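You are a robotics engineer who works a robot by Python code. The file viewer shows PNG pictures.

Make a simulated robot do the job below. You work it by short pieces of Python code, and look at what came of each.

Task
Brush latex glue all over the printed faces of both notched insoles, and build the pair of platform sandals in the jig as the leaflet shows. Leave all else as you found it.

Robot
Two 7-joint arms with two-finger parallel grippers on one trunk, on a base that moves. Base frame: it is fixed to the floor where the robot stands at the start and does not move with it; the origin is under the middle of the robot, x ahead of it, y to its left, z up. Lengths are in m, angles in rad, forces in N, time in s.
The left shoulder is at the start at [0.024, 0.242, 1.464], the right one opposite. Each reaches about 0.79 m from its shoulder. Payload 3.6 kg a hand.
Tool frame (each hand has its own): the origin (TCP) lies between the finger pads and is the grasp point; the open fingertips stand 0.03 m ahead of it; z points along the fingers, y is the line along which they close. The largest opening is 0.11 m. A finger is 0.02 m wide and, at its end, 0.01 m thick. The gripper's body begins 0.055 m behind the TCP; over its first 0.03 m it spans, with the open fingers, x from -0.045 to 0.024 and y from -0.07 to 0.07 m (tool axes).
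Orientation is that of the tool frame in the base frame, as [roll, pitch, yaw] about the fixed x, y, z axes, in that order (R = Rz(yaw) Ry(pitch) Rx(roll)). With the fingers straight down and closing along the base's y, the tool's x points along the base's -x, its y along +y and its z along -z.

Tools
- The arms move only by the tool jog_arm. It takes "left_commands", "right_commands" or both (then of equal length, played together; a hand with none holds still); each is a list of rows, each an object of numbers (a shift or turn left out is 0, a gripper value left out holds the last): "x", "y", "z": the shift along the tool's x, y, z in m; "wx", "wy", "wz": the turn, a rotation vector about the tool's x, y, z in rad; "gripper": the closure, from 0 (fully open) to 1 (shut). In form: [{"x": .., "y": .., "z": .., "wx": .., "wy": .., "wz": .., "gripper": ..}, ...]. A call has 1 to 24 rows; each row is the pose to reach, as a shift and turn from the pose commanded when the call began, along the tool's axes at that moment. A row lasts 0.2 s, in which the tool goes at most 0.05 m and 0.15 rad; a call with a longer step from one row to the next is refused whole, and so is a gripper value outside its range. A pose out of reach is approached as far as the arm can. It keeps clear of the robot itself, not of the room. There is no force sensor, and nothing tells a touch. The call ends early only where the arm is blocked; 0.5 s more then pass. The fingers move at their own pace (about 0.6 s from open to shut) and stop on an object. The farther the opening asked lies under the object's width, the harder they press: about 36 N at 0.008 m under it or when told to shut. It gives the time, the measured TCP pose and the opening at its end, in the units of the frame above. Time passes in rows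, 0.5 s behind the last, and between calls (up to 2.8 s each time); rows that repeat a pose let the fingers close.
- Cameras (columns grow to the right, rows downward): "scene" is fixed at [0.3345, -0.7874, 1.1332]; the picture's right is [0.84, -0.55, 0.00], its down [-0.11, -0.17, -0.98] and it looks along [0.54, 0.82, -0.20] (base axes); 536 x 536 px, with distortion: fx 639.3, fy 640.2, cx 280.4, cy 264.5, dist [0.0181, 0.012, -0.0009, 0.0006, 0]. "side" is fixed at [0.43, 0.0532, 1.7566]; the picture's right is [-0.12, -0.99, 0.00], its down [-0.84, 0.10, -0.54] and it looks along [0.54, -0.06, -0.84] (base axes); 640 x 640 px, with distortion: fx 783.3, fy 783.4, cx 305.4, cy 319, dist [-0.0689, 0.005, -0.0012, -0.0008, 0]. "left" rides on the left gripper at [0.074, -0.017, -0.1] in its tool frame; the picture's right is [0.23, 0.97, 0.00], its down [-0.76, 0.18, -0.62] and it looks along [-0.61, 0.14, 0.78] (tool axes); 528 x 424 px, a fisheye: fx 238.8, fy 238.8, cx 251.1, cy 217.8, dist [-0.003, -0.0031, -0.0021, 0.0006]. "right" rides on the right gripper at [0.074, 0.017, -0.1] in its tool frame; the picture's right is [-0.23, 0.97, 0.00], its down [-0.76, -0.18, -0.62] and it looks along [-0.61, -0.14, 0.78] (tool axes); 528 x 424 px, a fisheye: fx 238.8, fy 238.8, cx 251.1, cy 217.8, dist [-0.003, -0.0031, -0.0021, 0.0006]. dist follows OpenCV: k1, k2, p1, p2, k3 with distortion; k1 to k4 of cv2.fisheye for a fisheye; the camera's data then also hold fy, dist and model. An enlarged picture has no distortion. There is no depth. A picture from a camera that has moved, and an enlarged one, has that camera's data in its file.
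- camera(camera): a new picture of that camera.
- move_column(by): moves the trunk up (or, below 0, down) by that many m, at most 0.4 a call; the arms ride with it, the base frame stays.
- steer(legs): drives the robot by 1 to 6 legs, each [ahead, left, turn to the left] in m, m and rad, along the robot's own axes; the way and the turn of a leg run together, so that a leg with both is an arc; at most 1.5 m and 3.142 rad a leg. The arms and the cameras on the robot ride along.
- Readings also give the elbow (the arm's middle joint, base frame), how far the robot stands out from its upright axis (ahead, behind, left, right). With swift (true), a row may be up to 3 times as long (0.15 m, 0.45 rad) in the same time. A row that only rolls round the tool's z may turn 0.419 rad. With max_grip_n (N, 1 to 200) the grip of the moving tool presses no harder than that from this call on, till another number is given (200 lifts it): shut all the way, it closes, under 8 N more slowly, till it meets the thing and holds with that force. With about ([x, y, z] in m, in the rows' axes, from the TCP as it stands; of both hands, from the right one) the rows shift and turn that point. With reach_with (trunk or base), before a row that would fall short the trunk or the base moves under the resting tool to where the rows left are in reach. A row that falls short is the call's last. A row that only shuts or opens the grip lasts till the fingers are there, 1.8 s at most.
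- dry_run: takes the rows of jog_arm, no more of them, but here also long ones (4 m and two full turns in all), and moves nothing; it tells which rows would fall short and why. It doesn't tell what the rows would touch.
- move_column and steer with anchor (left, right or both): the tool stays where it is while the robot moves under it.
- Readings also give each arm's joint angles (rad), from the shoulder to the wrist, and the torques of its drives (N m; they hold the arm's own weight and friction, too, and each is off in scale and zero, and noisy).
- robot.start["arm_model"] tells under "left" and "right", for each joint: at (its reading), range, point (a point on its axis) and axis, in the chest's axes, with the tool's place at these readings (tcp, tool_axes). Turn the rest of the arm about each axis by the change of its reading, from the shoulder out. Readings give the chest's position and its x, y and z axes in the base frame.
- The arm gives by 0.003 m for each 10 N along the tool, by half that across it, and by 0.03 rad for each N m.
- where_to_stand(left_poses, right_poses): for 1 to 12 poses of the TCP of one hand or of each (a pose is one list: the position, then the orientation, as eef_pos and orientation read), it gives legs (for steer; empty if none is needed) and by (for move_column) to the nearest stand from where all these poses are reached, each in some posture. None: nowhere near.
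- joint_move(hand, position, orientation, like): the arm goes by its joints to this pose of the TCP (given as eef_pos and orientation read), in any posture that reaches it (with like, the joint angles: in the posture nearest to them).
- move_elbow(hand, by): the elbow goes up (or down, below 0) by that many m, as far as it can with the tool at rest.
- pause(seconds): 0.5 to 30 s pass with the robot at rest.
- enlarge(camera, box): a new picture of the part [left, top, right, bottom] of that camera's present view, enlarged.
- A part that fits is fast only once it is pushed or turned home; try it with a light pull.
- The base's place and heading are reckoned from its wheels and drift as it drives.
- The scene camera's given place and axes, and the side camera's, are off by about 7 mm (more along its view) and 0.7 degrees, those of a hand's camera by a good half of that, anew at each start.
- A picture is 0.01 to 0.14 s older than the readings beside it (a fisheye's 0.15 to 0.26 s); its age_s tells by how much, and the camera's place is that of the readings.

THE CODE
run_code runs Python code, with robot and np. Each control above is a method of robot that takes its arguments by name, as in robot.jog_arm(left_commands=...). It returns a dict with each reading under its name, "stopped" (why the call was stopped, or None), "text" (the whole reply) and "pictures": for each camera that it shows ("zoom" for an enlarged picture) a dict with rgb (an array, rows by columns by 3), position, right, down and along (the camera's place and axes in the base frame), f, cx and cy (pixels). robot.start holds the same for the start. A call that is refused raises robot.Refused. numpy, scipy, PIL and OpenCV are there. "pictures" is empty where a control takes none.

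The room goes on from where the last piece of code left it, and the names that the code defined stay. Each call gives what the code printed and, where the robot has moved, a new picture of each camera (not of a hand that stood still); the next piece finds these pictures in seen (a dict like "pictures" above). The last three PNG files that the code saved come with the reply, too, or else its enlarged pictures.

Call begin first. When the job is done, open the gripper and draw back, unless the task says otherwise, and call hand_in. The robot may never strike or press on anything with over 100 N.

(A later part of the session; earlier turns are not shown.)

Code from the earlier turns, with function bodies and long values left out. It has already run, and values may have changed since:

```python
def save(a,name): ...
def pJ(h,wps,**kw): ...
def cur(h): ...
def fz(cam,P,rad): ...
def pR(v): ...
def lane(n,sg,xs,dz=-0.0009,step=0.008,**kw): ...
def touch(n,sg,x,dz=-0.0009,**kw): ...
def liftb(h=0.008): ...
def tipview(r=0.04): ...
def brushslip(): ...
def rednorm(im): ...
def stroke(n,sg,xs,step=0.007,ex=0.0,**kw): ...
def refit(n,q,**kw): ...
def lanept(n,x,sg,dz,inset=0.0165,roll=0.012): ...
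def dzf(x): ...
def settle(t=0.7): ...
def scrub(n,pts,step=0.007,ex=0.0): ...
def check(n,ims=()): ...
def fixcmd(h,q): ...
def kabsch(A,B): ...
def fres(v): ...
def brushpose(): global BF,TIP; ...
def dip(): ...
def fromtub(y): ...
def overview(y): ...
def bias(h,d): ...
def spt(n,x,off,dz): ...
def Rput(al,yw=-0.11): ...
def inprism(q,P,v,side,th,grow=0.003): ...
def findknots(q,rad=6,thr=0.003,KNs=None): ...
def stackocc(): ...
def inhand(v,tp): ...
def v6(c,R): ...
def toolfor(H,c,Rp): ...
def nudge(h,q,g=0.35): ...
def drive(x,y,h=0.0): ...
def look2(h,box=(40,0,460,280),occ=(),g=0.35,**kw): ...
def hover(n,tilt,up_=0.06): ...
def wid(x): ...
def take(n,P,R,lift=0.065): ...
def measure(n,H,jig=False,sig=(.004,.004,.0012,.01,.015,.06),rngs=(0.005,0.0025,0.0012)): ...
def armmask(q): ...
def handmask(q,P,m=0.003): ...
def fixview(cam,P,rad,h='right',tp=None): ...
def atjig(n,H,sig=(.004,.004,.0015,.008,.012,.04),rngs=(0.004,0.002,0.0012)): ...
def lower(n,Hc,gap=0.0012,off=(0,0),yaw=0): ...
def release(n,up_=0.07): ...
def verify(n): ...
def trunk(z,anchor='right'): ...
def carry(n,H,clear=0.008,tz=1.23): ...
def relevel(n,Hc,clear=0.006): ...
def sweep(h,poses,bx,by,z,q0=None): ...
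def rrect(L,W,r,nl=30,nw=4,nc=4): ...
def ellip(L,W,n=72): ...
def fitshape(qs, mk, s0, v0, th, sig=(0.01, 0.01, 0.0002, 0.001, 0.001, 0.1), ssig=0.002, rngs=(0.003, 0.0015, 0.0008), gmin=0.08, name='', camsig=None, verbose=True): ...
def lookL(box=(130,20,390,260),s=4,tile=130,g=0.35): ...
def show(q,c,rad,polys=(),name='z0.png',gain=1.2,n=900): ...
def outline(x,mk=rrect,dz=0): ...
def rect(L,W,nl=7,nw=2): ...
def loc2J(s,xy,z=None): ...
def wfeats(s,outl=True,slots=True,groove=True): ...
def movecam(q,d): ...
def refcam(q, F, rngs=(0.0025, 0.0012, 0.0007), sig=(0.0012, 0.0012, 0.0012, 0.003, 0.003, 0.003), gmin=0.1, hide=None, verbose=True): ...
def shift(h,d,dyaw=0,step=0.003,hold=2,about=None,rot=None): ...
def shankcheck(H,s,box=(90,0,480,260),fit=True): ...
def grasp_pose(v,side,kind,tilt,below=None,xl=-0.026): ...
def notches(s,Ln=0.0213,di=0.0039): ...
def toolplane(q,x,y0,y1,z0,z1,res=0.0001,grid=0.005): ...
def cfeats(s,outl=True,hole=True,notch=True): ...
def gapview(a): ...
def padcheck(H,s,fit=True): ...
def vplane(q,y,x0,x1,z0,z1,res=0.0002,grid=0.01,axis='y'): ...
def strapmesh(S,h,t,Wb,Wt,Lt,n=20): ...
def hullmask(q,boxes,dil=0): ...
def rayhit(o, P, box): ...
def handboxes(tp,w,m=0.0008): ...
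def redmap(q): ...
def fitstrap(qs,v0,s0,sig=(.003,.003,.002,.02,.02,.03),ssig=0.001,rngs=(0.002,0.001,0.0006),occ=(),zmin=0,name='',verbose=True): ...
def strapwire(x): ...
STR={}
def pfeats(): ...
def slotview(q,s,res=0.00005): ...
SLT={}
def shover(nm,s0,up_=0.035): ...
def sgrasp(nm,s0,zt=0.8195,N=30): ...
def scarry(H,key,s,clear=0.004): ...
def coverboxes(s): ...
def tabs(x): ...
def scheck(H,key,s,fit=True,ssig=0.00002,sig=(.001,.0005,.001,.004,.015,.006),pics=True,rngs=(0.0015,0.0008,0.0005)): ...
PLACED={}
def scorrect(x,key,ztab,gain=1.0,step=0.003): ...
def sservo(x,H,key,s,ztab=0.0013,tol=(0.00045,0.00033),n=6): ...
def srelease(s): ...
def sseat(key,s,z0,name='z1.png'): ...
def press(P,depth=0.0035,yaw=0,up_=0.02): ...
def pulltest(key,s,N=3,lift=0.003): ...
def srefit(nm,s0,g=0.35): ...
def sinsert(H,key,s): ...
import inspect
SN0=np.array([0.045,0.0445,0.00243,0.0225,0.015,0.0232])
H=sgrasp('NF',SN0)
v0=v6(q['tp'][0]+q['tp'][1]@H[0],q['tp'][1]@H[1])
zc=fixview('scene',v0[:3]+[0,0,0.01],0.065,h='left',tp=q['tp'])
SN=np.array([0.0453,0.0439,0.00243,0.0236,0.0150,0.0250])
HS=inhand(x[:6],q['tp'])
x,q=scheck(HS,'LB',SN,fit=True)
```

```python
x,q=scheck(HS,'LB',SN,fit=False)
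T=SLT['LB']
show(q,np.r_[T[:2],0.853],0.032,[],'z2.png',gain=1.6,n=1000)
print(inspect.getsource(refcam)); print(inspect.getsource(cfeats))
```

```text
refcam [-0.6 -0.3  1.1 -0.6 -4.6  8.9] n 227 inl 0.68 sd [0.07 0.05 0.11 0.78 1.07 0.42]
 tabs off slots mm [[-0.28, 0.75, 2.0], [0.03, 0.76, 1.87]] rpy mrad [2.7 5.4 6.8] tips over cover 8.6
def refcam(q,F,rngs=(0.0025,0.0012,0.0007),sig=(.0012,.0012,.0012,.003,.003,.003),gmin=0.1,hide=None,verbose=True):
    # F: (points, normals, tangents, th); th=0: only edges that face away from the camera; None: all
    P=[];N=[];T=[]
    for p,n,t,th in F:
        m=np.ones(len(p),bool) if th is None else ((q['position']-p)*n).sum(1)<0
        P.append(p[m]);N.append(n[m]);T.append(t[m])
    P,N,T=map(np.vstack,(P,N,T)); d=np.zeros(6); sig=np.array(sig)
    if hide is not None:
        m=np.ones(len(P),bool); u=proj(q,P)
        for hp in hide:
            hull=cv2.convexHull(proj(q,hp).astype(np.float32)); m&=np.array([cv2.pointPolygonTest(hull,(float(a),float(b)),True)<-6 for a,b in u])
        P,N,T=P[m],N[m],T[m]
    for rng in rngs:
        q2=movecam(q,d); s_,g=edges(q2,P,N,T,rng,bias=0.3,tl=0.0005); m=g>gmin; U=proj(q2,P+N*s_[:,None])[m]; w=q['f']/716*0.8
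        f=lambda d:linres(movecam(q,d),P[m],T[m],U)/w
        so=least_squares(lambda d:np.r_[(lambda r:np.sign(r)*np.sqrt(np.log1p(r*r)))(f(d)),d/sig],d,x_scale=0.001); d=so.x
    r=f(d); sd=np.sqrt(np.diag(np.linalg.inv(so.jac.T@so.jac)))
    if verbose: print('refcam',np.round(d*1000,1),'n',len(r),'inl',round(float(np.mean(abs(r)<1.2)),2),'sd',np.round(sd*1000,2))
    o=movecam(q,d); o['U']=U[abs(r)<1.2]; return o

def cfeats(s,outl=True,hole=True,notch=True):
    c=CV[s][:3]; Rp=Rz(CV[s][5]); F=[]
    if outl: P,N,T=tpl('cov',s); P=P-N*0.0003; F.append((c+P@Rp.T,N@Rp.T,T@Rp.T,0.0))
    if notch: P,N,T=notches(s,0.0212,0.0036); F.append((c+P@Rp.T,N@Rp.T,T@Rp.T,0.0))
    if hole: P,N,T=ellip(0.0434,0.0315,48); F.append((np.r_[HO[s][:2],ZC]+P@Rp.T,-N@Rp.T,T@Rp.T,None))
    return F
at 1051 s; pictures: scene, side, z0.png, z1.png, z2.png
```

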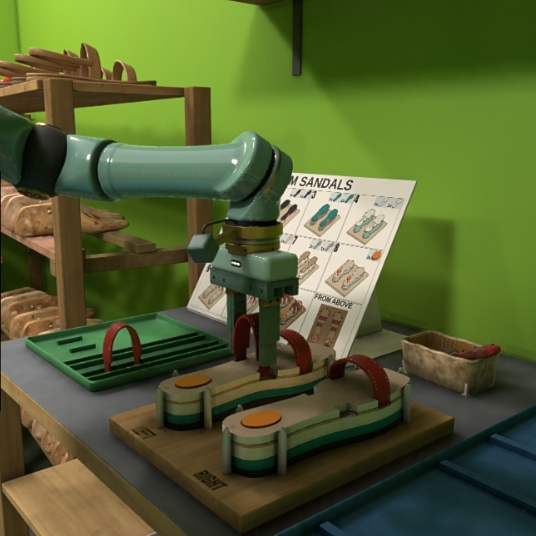

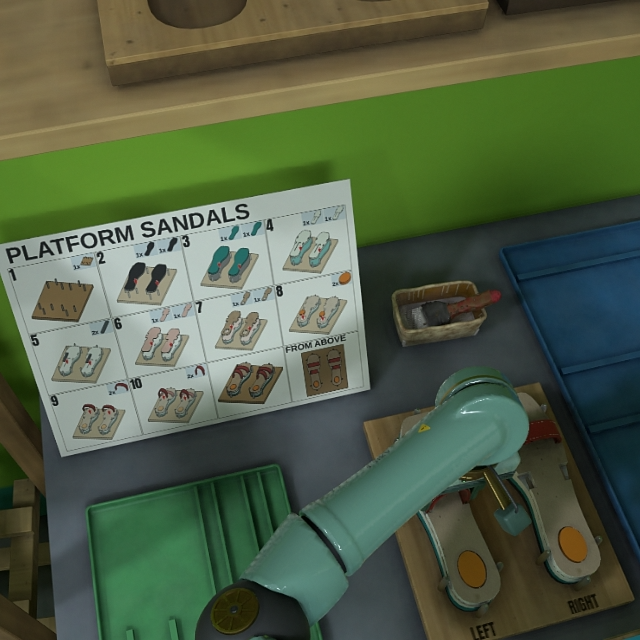

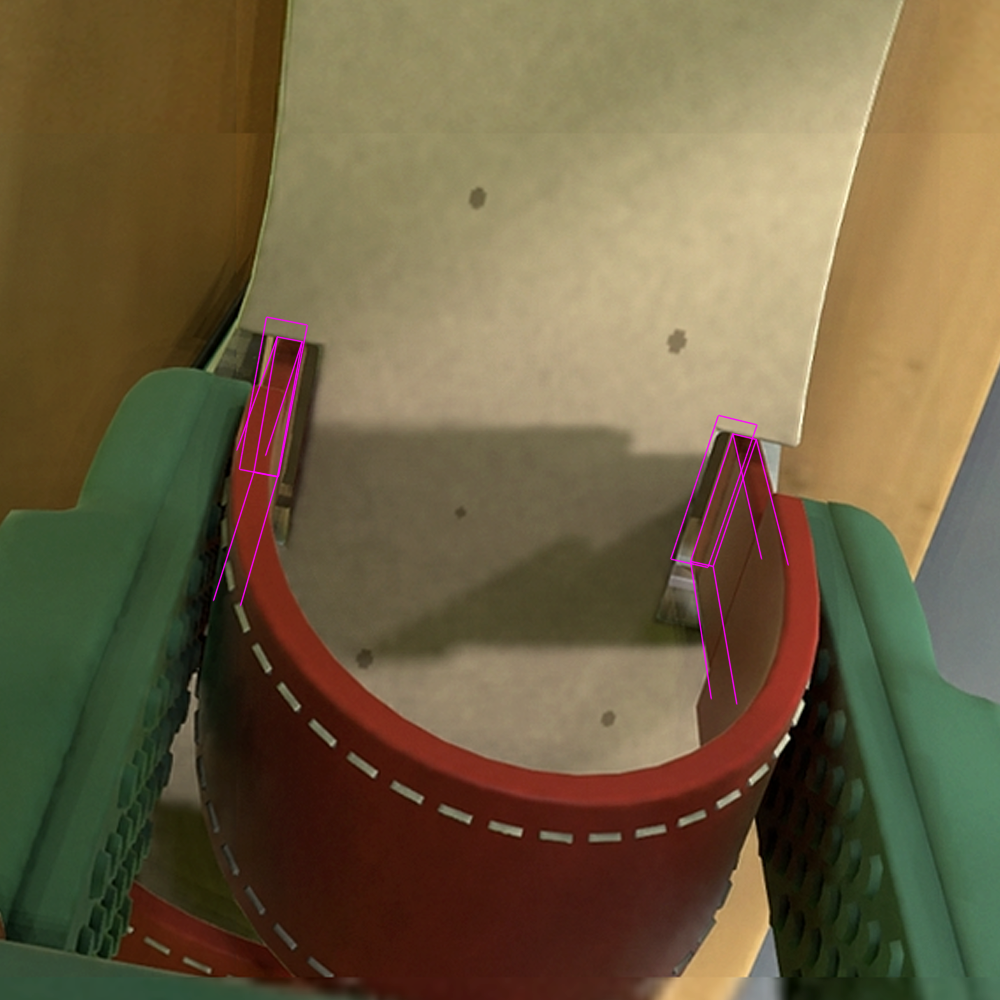

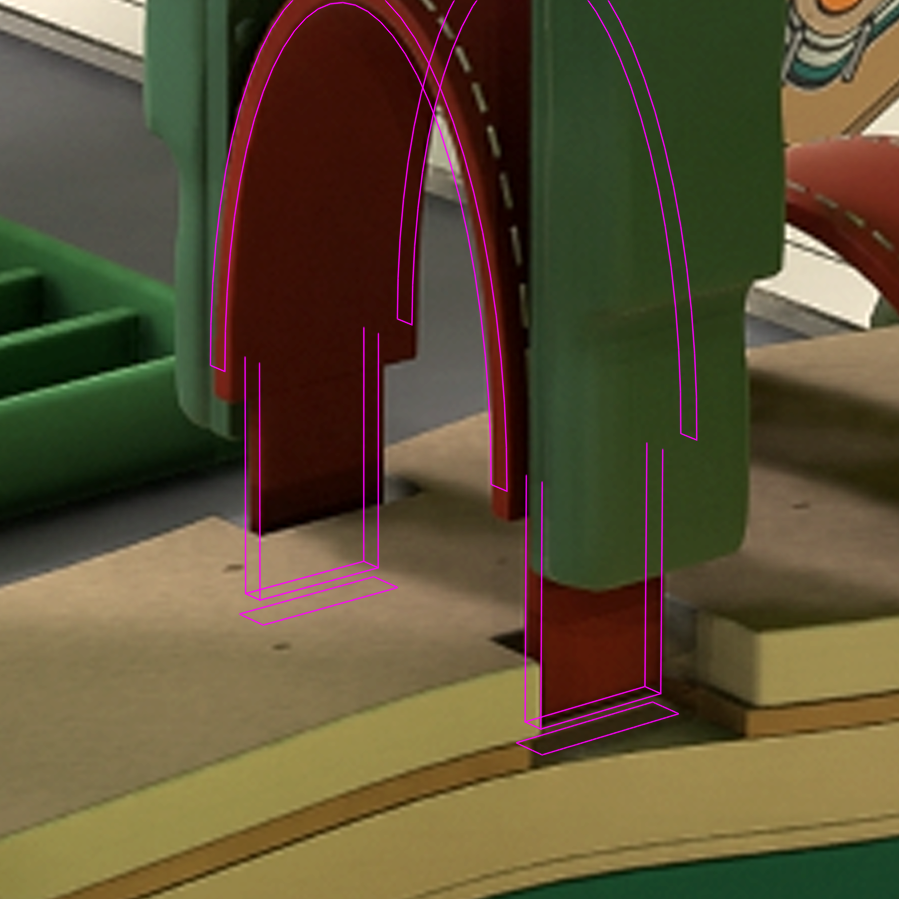

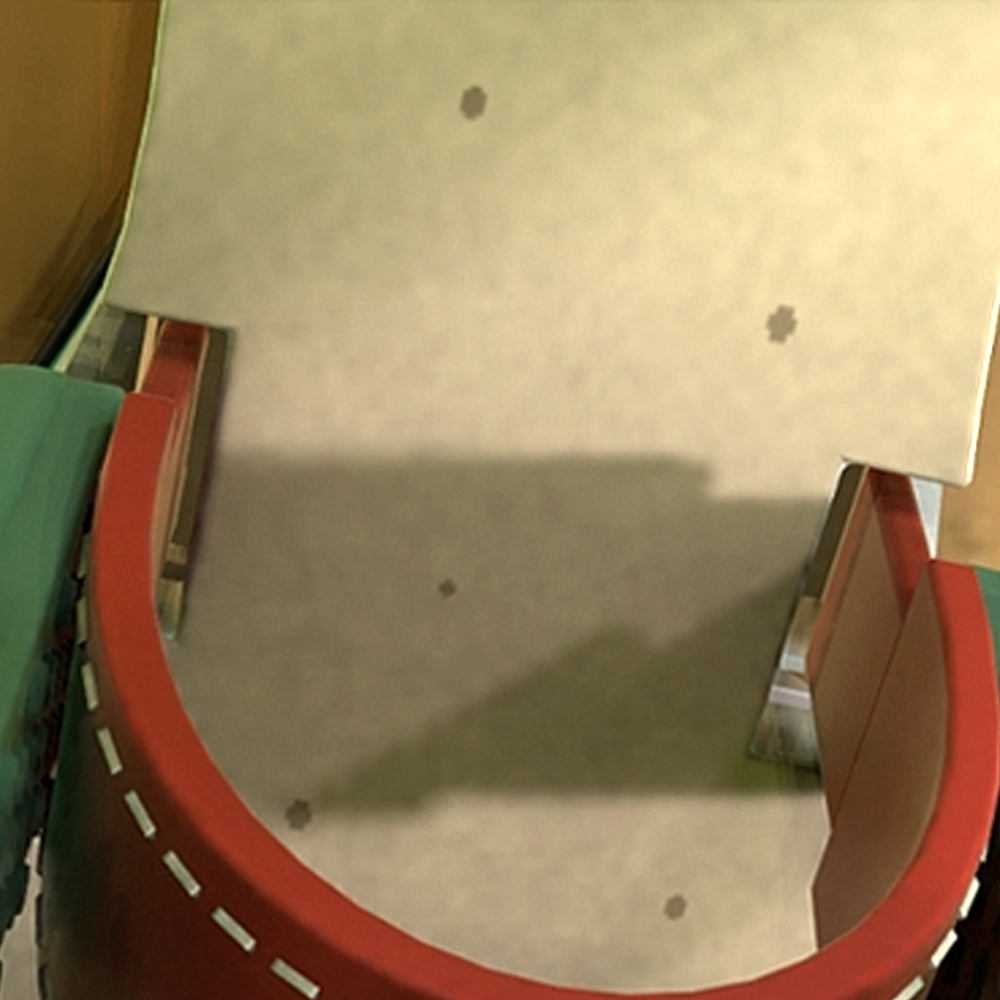

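```python
x=sservo(x,HS,'LB',SN)
```

```text
move mm [ 0.09 -0.53 -0.64] rot [ 0.  -3.8 -4.8]
left J [0.0051 0.0669 0.8989] err mm [ 0.6  0.7 -0. ] rot [ 0.004 -0.001  0.001] w 0.0472 elb z 1.0966 t 1051.4
refcam [-0.9  0.2  0.7 -9.7 -4.3  5.2] n 226 inl 0.67 sd [0.08 0.05 0.14 0.83 1.17 0.42]
 tabs off slots mm [[0.21, 0.35, 1.33], [0.36, 0.35, 1.33]] rpy mrad [-0.1  0.6  3.3] tips over cover 8.0
move mm [-0.2  -0.24 -0.03] rot [ 0.   0.  -2.3]
left J [0.005  0.0668 0.8989] err mm [0.8 0.9 0. ] rot [ 0.004 -0.001  0.004] w 0.0472 elb z 1.0966 t 1052.9
refcam [-1.   0.3  1.  -9.1 -5.6  5.8] n 224 inl 0.65 sd [0.08 0.05 0.14 0.86 1.21 0.44]
 tabs off slots mm [[0.18, 0.46, 1.57], [0.36, 0.46, 1.54]] rpy mrad [ 0.6 -0.7  3.9] tips over cover 8.2
move mm [-0.19 -0.32 -0.26] rot [ 0.   0.  -2.7]
left J [0.003  0.065  0.8987] err mm [-1.  -0.7  0.1] rot [ 0.004 -0.    -0.003] w 0.0472 elb z 1.0966 t 1054.4
refcam [ 0.6 -0.3  1.3 -5.  -1.2  1.3] n 214 inl 0.67 sd [0.06 0.05 0.14 0.91 1.17 0.38]
 tabs off slots mm [[0.53, -1.07, 1.19], [0.12, -1.07, 0.97]] rpy mrad [ 4.7  4.3 -9.2] tips over cover 7.8
move mm [-0.23  0.75  0.  ] rot [-3.3 -3.   6.4]
left J [0.0031 0.0664 0.8972] err mm [-0.6 -0.2 -1.4] rot [ 0.003 -0.004  0.001] w 0.0472 elb z 1.0958 t 1055.9
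refcam [-0.1 -0.1  0.6 -8.2 -4.4  5.1] n 231 inl 0.61 sd [0.08 0.05 0.14 0.85 1.18 0.45]
 tabs off slots mm [[-0.24, -0.12, 0.37], [-0.12, -0.12, 0.56]] rpy mrad [-4.2 -5.5  2.8] tips over cover 7.1
at 1057 s; pictures: scene, side, z0.png, z1.png
```

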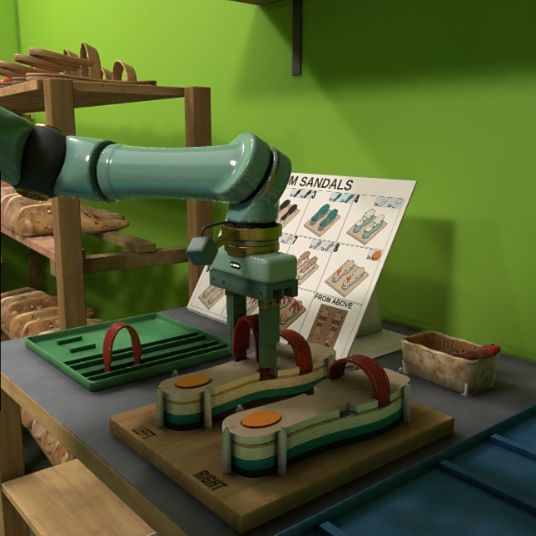

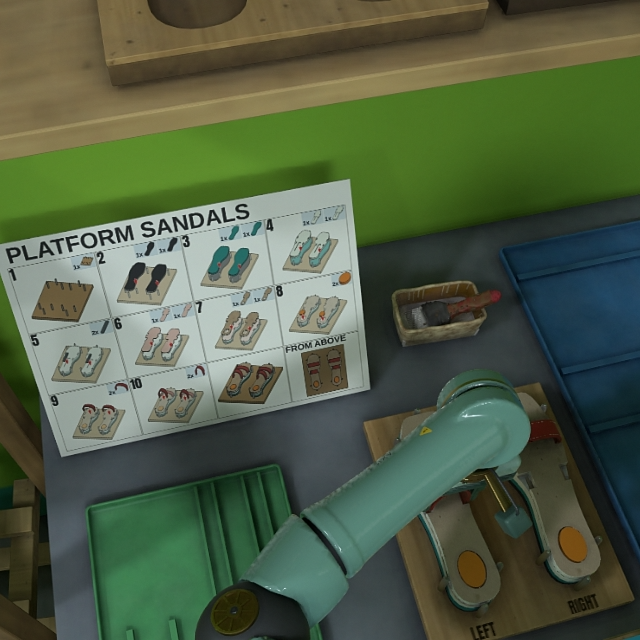

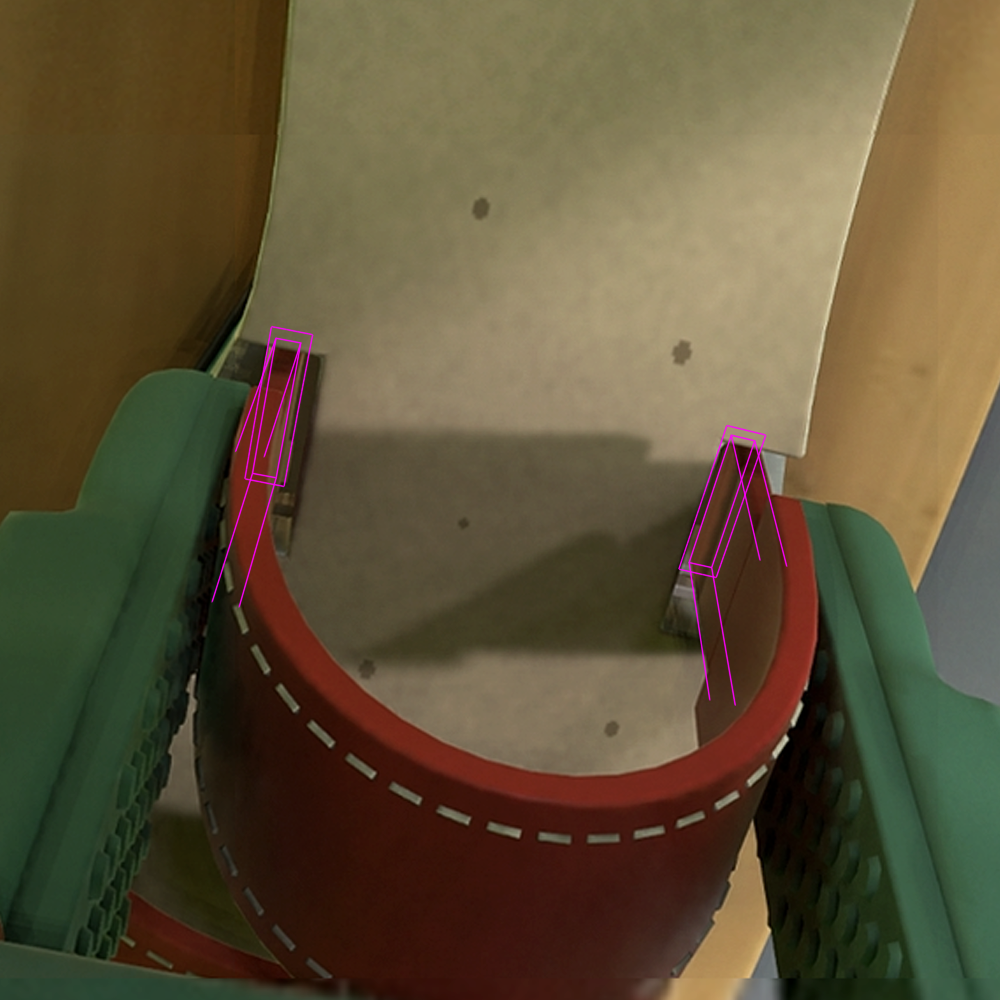

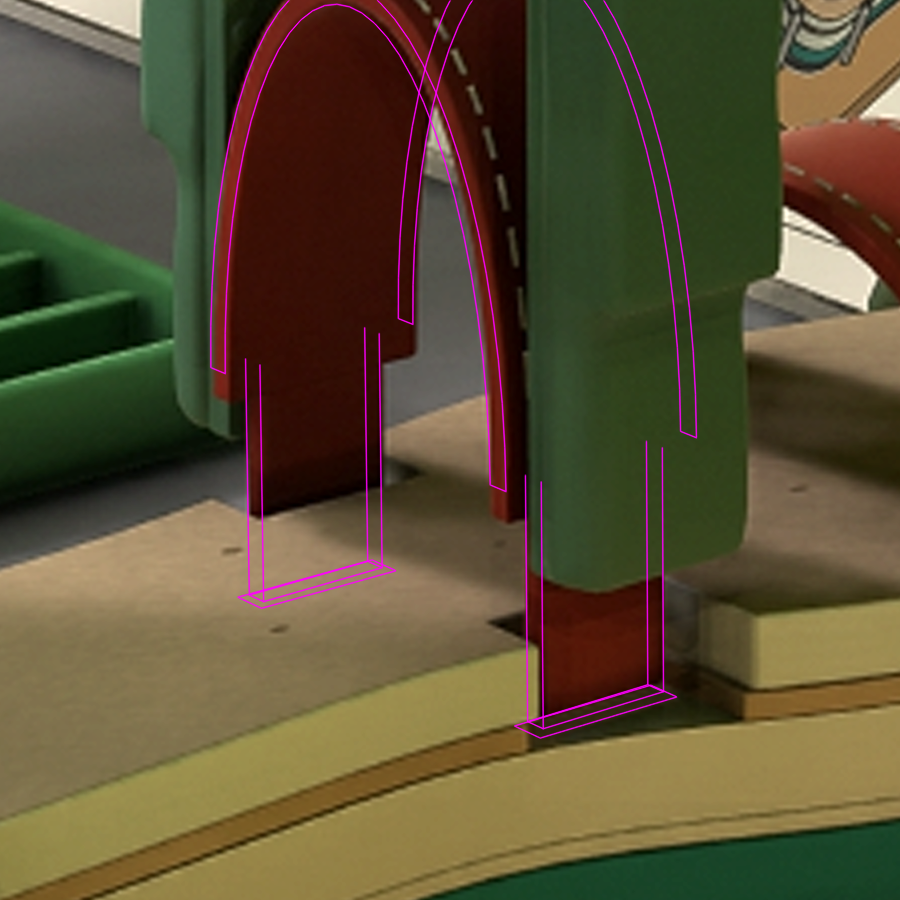

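```python
x,ok=sinsert(HS,'LB',SN); print(ok)
```

```text
left J [0.003  0.0663 0.8962] err mm [-0.7 -0.3  1.1] rot [ 0.003 -0.004 -0.001] w 0.0472 elb z 1.0953 t 1057.8
[-0.05 -0.43 -0.04 -0.01 -0.01  0.01  0.01]
refcam [-0.5  0.5  0.2 -8.2 -6.7  6.3] n 227 inl 0.59 sd [0.08 0.05 0.13 0.82 1.22 0.46]
 tabs off slots mm [[-0.37, 0.41, -2.53], [-0.19, 0.41, -2.36]] rpy mrad [-3.8 -7.7  4. ] tips over cover 4.2
left J [0.0036 0.0676 0.8918] err mm [-0.   1.  -0.3] rot [ 0.003 -0.004 -0.001] w 0.0472 elb z 1.0906 t 1059.7
[ 0.02  0.   -0.09  0.06  0.03 -0.01  0.  ]
refcam [ 0.1 -0.2  1.1 -0.1 -6.1  8.8] n 201 inl 0.66 sd [0.07 0.05 0.12 0.77 1.2  0.46]
 tabs off slots mm [[-0.02, 0.6, -5.51], [0.27, 0.61, -5.71]] rpy mrad [ 4.3 -6.6  6.4] tips over cover 1.1
True
at 1060 s; pictures: scene, left, side, z0.png, z1.png
```

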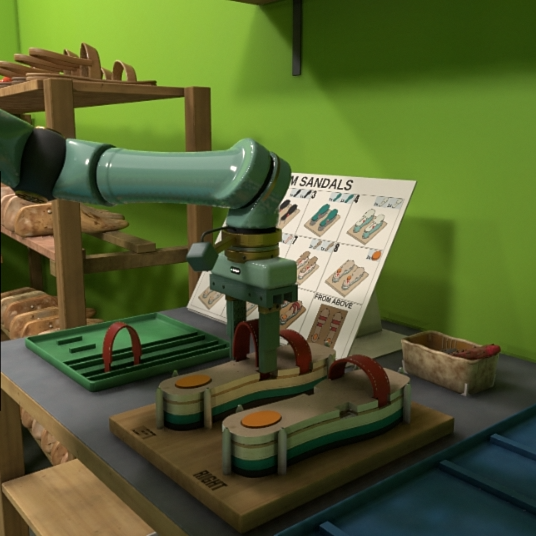

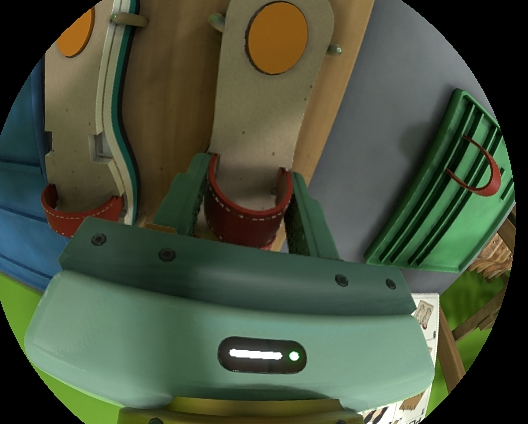

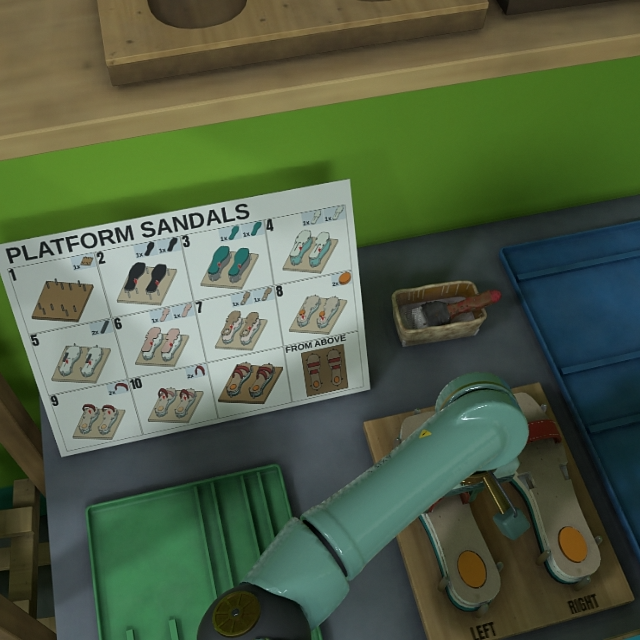

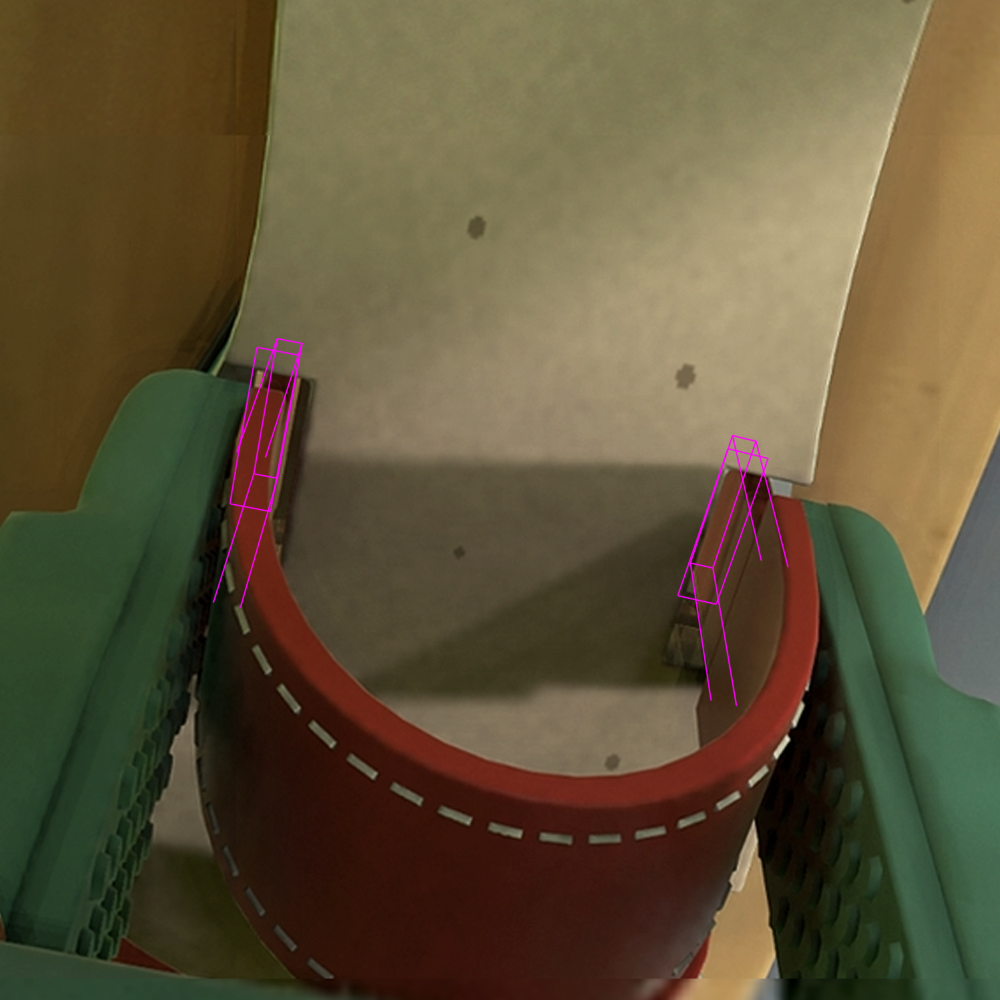

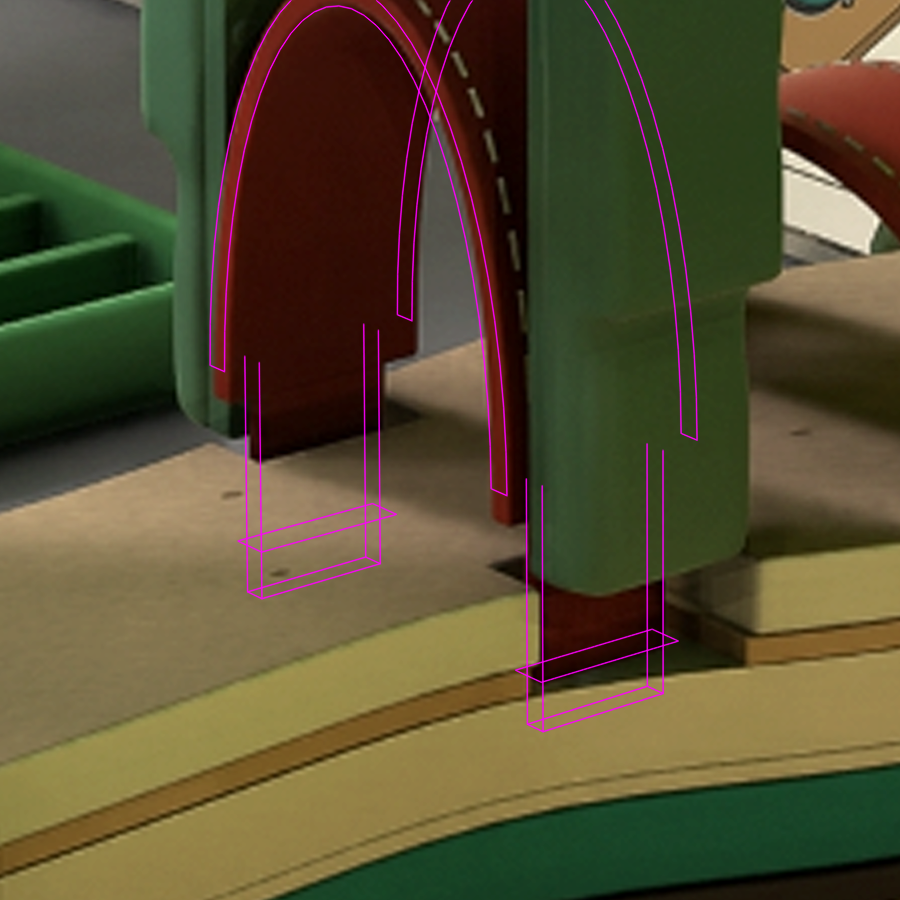

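```python
srelease(SN); p,R=cur('left'); pJ('left',[((p[0],p[1],0.962),R,None,0.01)],hold=1)
x=sseat('LB',SN,0.8656); print('crown',x[2]+x[7]+x[8]/2)
```

```text
grip left 0.0543 None err [-0.4  1.5 -0.7]
left J [0.0032 0.0673 0.947 ] err mm [-0.5  0.8 -0.1] rot [ 0.002 -0.006  0.002] w 0.0673 elb z 1.1282 t 1062.7
left J [0.0025 0.0668 0.9619] err mm [-1.1  0.3 -0.1] rot [ 0.002 -0.006  0.002] w 0.0673 elb z 1.133 t 1063.5
refcam [-0.1  0.5 -0.  -4.6 -8.   3.1] n 353 inl 0.79 sd [0.1  0.09 0.08 0.71 0.69 0.33]
strap LB mm [  5.1  66.3 865.6] mrad [  5.4 -24.6  10.6] S h t Wb Wt Lt [45.3  43.9   2.43 23.59 15.   25.  ] n [53, 45] inl 0.81
 tab depth mm [9.7 9.9]
crown 0.9106832768108704
at 1064 s; pictures: scene, left, side, z0.png, z1.png
```

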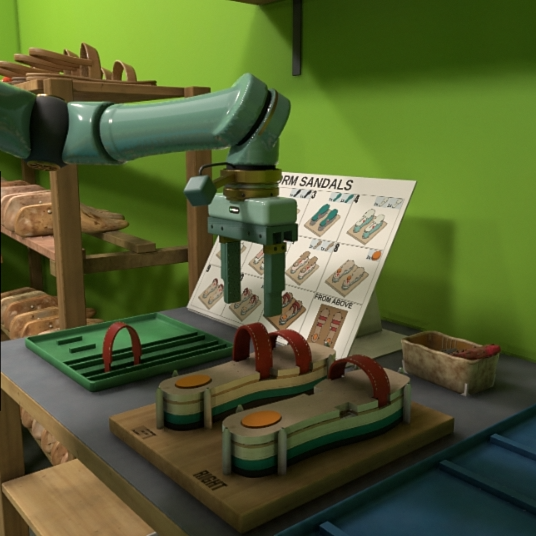

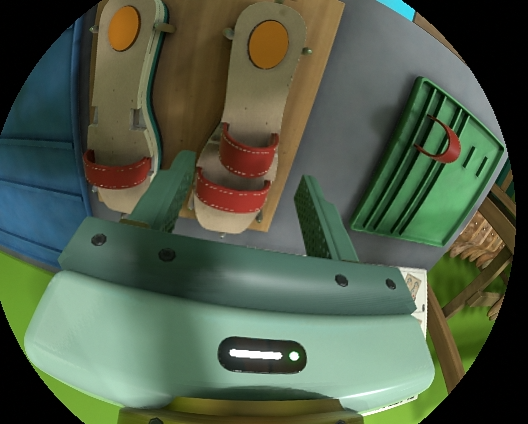

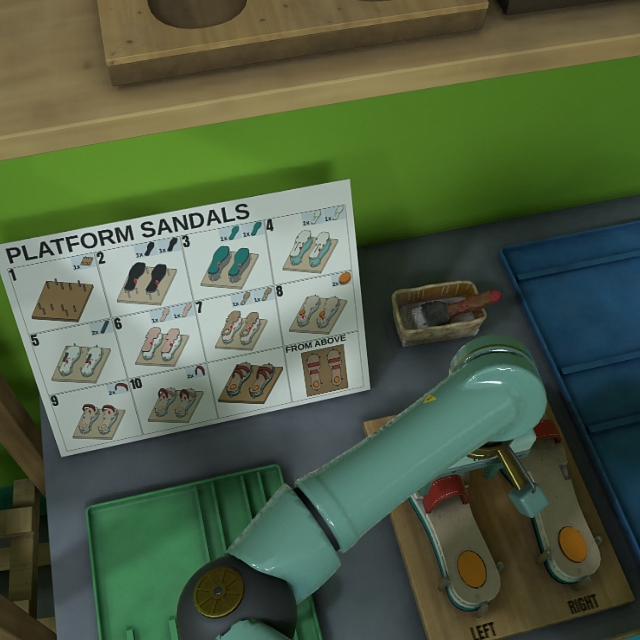

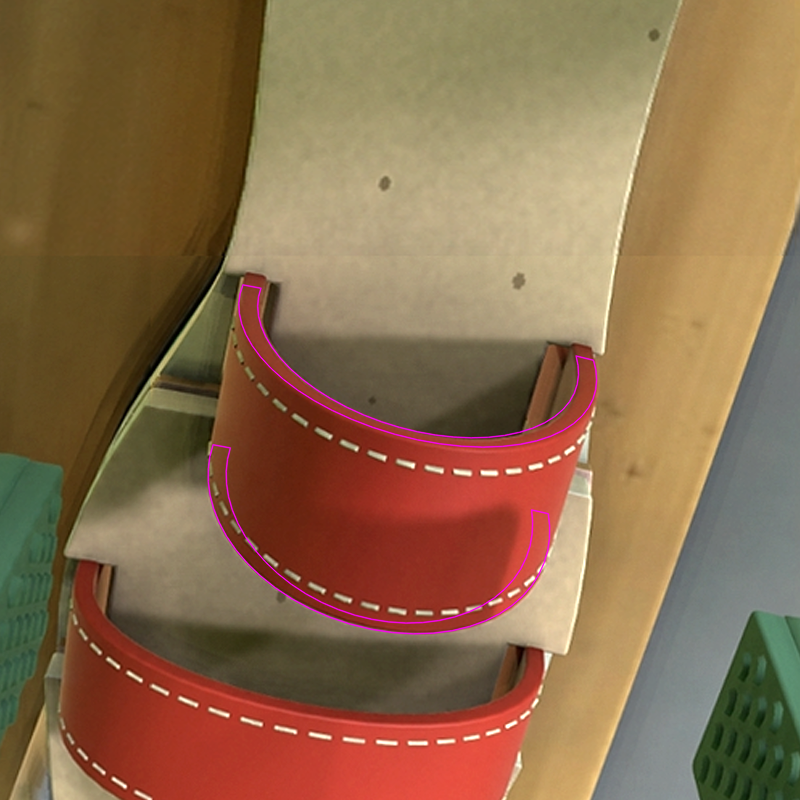

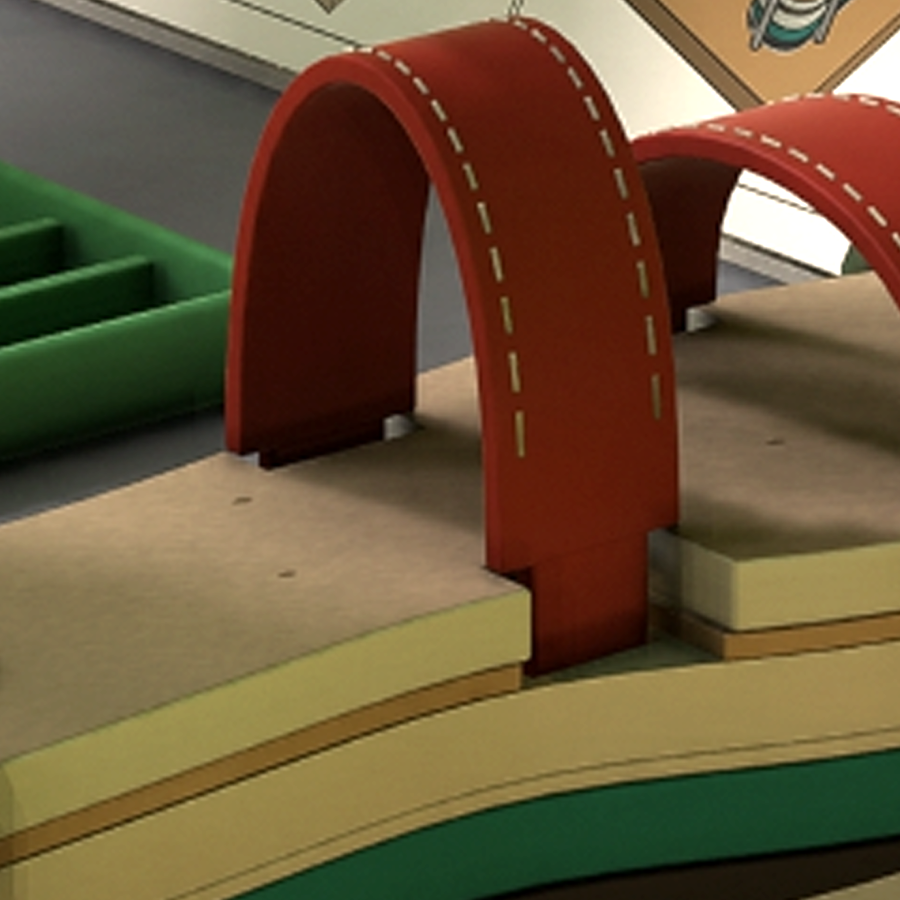

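```python
c=np.r_[SLT['LB'][:2],0.878]
b4=fz('scene',c,0.055)
press([SLT['LB'][0]+0.0005,SLT['LB'][1],0.9105])
af=fz('scene',c,0.055)
d=np.abs(b4['rgb'].astype(float)-af['rgb']).mean(2); save(np.hstack([b4['rgb'],af['rgb'],np.dstack([np.clip(d*4,0,255)]*3)]),'z0.png')
PLACED['LB']=np.r_[SLT['LB'][:2],0.8658,0,0,SLT['LB'][5],SN]
```

```text
left J [0.0038 0.0654 0.9446] err mm [-1.4 -0.3 -0.2] rot [ 0.005 -0.001 -0.003] w 0.0044 elb z 1.1206 t 1065.8
left J [0.0045 0.0656 0.9414] err mm [-0.7 -0.1  4.1] rot [ 0.005 -0.003 -0.002] w 0.0041 elb z 1.1217 t 1067.5
 force N [-2.1  1.2 -9. ]
left J [0.0036 0.0653 0.9612] err mm [-1.5 -0.4  0.4] rot [ 0.006 -0.002 -0.004] w 0.0044 elb z 1.1329 t 1069.1
at 1069 s; pictures: scene, left, side, z0.png
```

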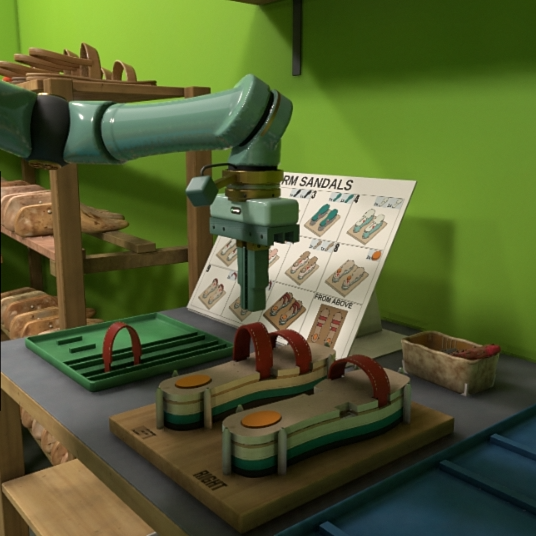

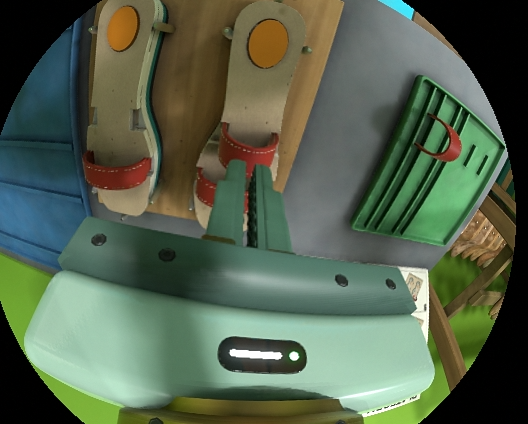

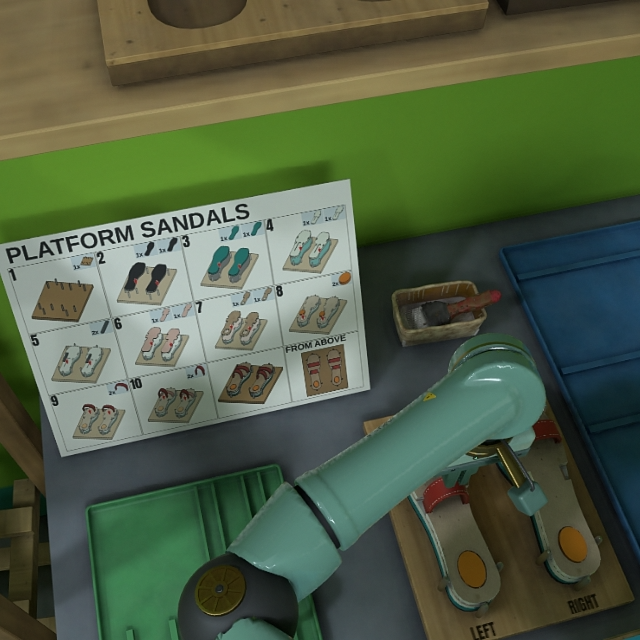

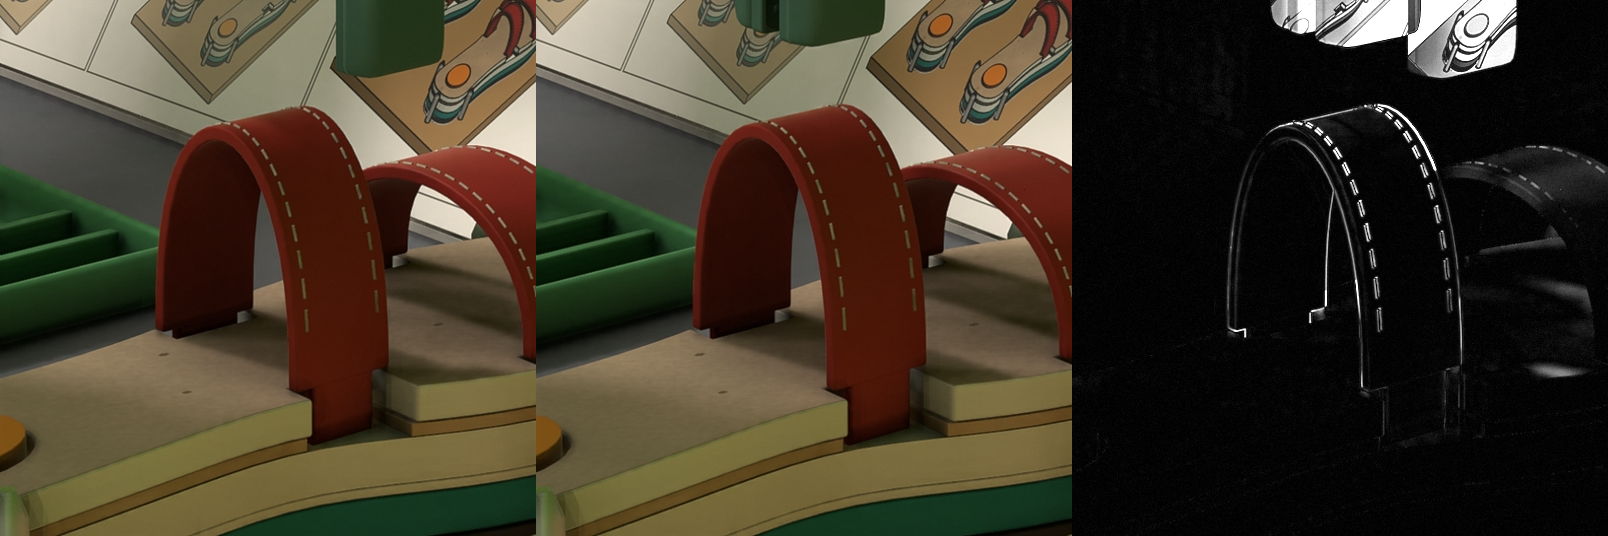

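```python
p,R=cur('left'); pJ('left',[((p[0],p[1],0.975),R,None,0.02)])
STR['NN'][:2]+= [-0.0025,0.001]; STR['NN'][5]=-np.pi/2
a,q=shover('NN',SN)
```

```text
left J [0.004  0.0661 0.9747] err mm [-1.2  0.5 -0.3] rot [ 0.004 -0.002 -0.004] w 0.0044 elb z 1.1448 t 1069.8
left J [-0.0607  0.2843  0.8814] err mm [-0.5 -0.4 -2.6] rot [ 0.001  0.002 -0.003] w 0.0632 elb z 1.0822 t 1074.6
[0.731, 0.97, -0.876, 1.932, 1.707, -1.951, -0.166] [-0.2838  0.4675  1.0822]
strap NN mm [-60.1 282.6 827.6] mrad [   -2.3     0.3 -1569.8] S h t Wb Wt Lt [45.41 43.74  2.48 23.41 15.   25.  ] n [47] inl 0.85
in tool mm [-2.3  0.9 54.9]
at 1075 s; pictures: scene, left, side, z0.png
```

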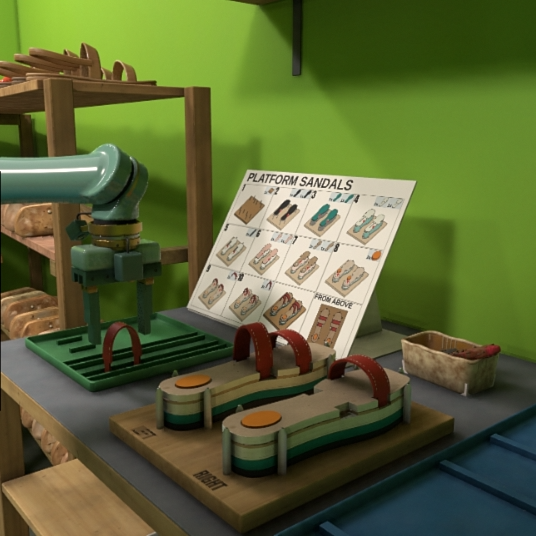

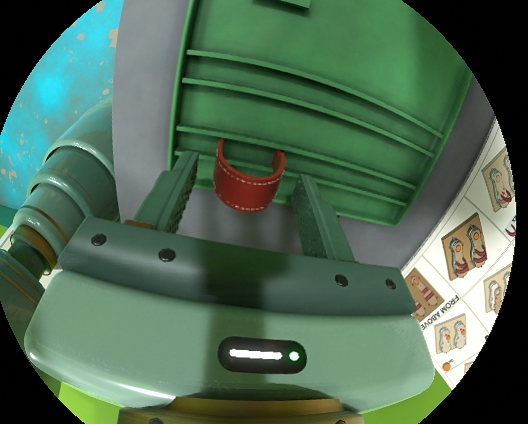

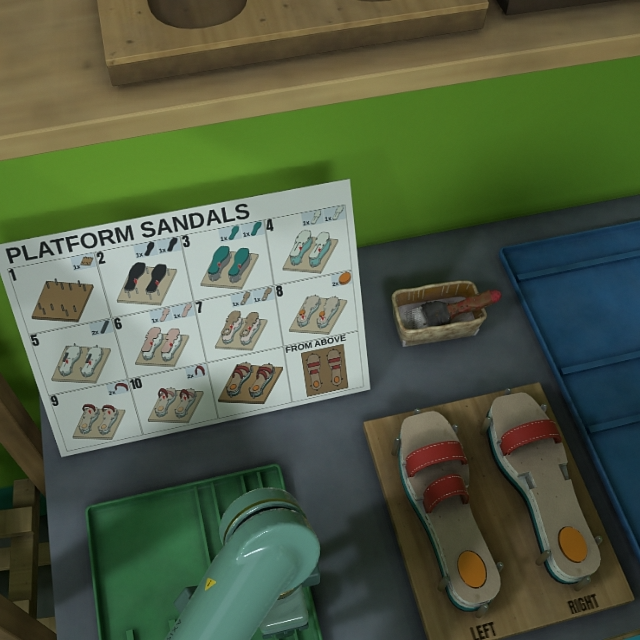

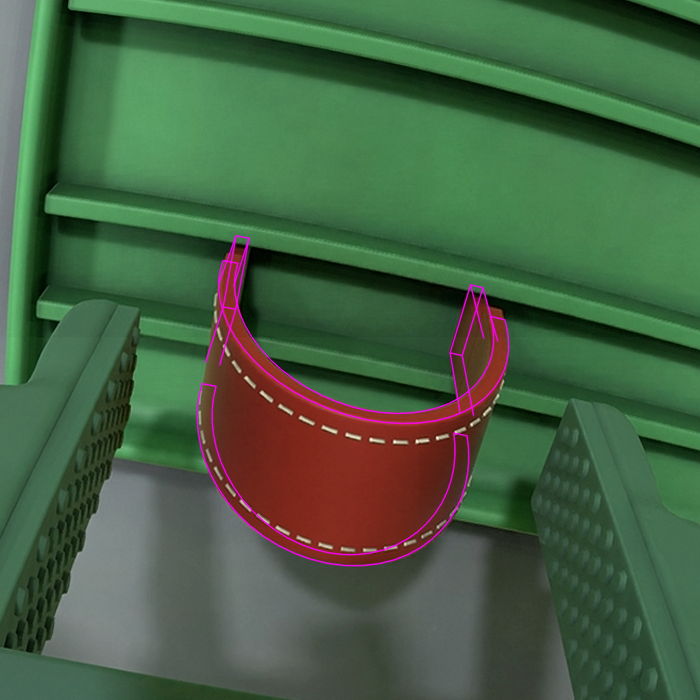

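```python
H=sgrasp('NN',SN,zt=0.8200)
q=lookL((130,60,400,260),s=5,tile=110,g=0); v0=v6(q['tp'][0]+q['tp'][1]@H[0],q['tp'][1]@H[1])
x=fitstrap([q],v0,SN,sig=(.001,.001,.001,.004,.01,.008),ssig=0.00002,occ=handboxes(q['tp'],q['w']))
HS0=HS; HS=inhand(x[:6],q['tp']); print(np.round(HS[0]*1000,2),q['w'])
show(q,x[:3],0.05,strapwire(x),n=900)
```

```text
left J [-0.0599  0.2833  0.8505] err mm [0.1 0.8 0.5] rot [ 0.     0.002 -0.004] w 0.0584 elb z 1.066 t 1076.7
strap NN mm [-59.8 282.7 827.9] mrad [   -1.9    -5.8 -1568.8] S h t Wb Wt Lt [45.35 43.81  2.45 23.62 15.02 25.  ] n [31] inl 0.84
in tool mm [-0.6  0.2 22.2]
offset [  0.1  -0.6 -22.2]
grip left 0.0473 None err [0.5 0.3 0.7]
left J [-0.0595  0.2827  0.9203] err mm [0.6 0.1 0.3] rot [ 0.007 -0.001 -0.002] w 0.0473 elb z 1.0998 t 1081.2
strap  mm [-60.3 282.1 897.5] mrad [   -0.     -1.7 -1568.9] S h t Wb Wt Lt [45.3  43.9   2.43 23.6  15.   25.  ] n [46] inl 0.78
[-0.69  0.03 22.64] 0.0473
at 1082 s; pictures: scene, left, side, z0.png
```

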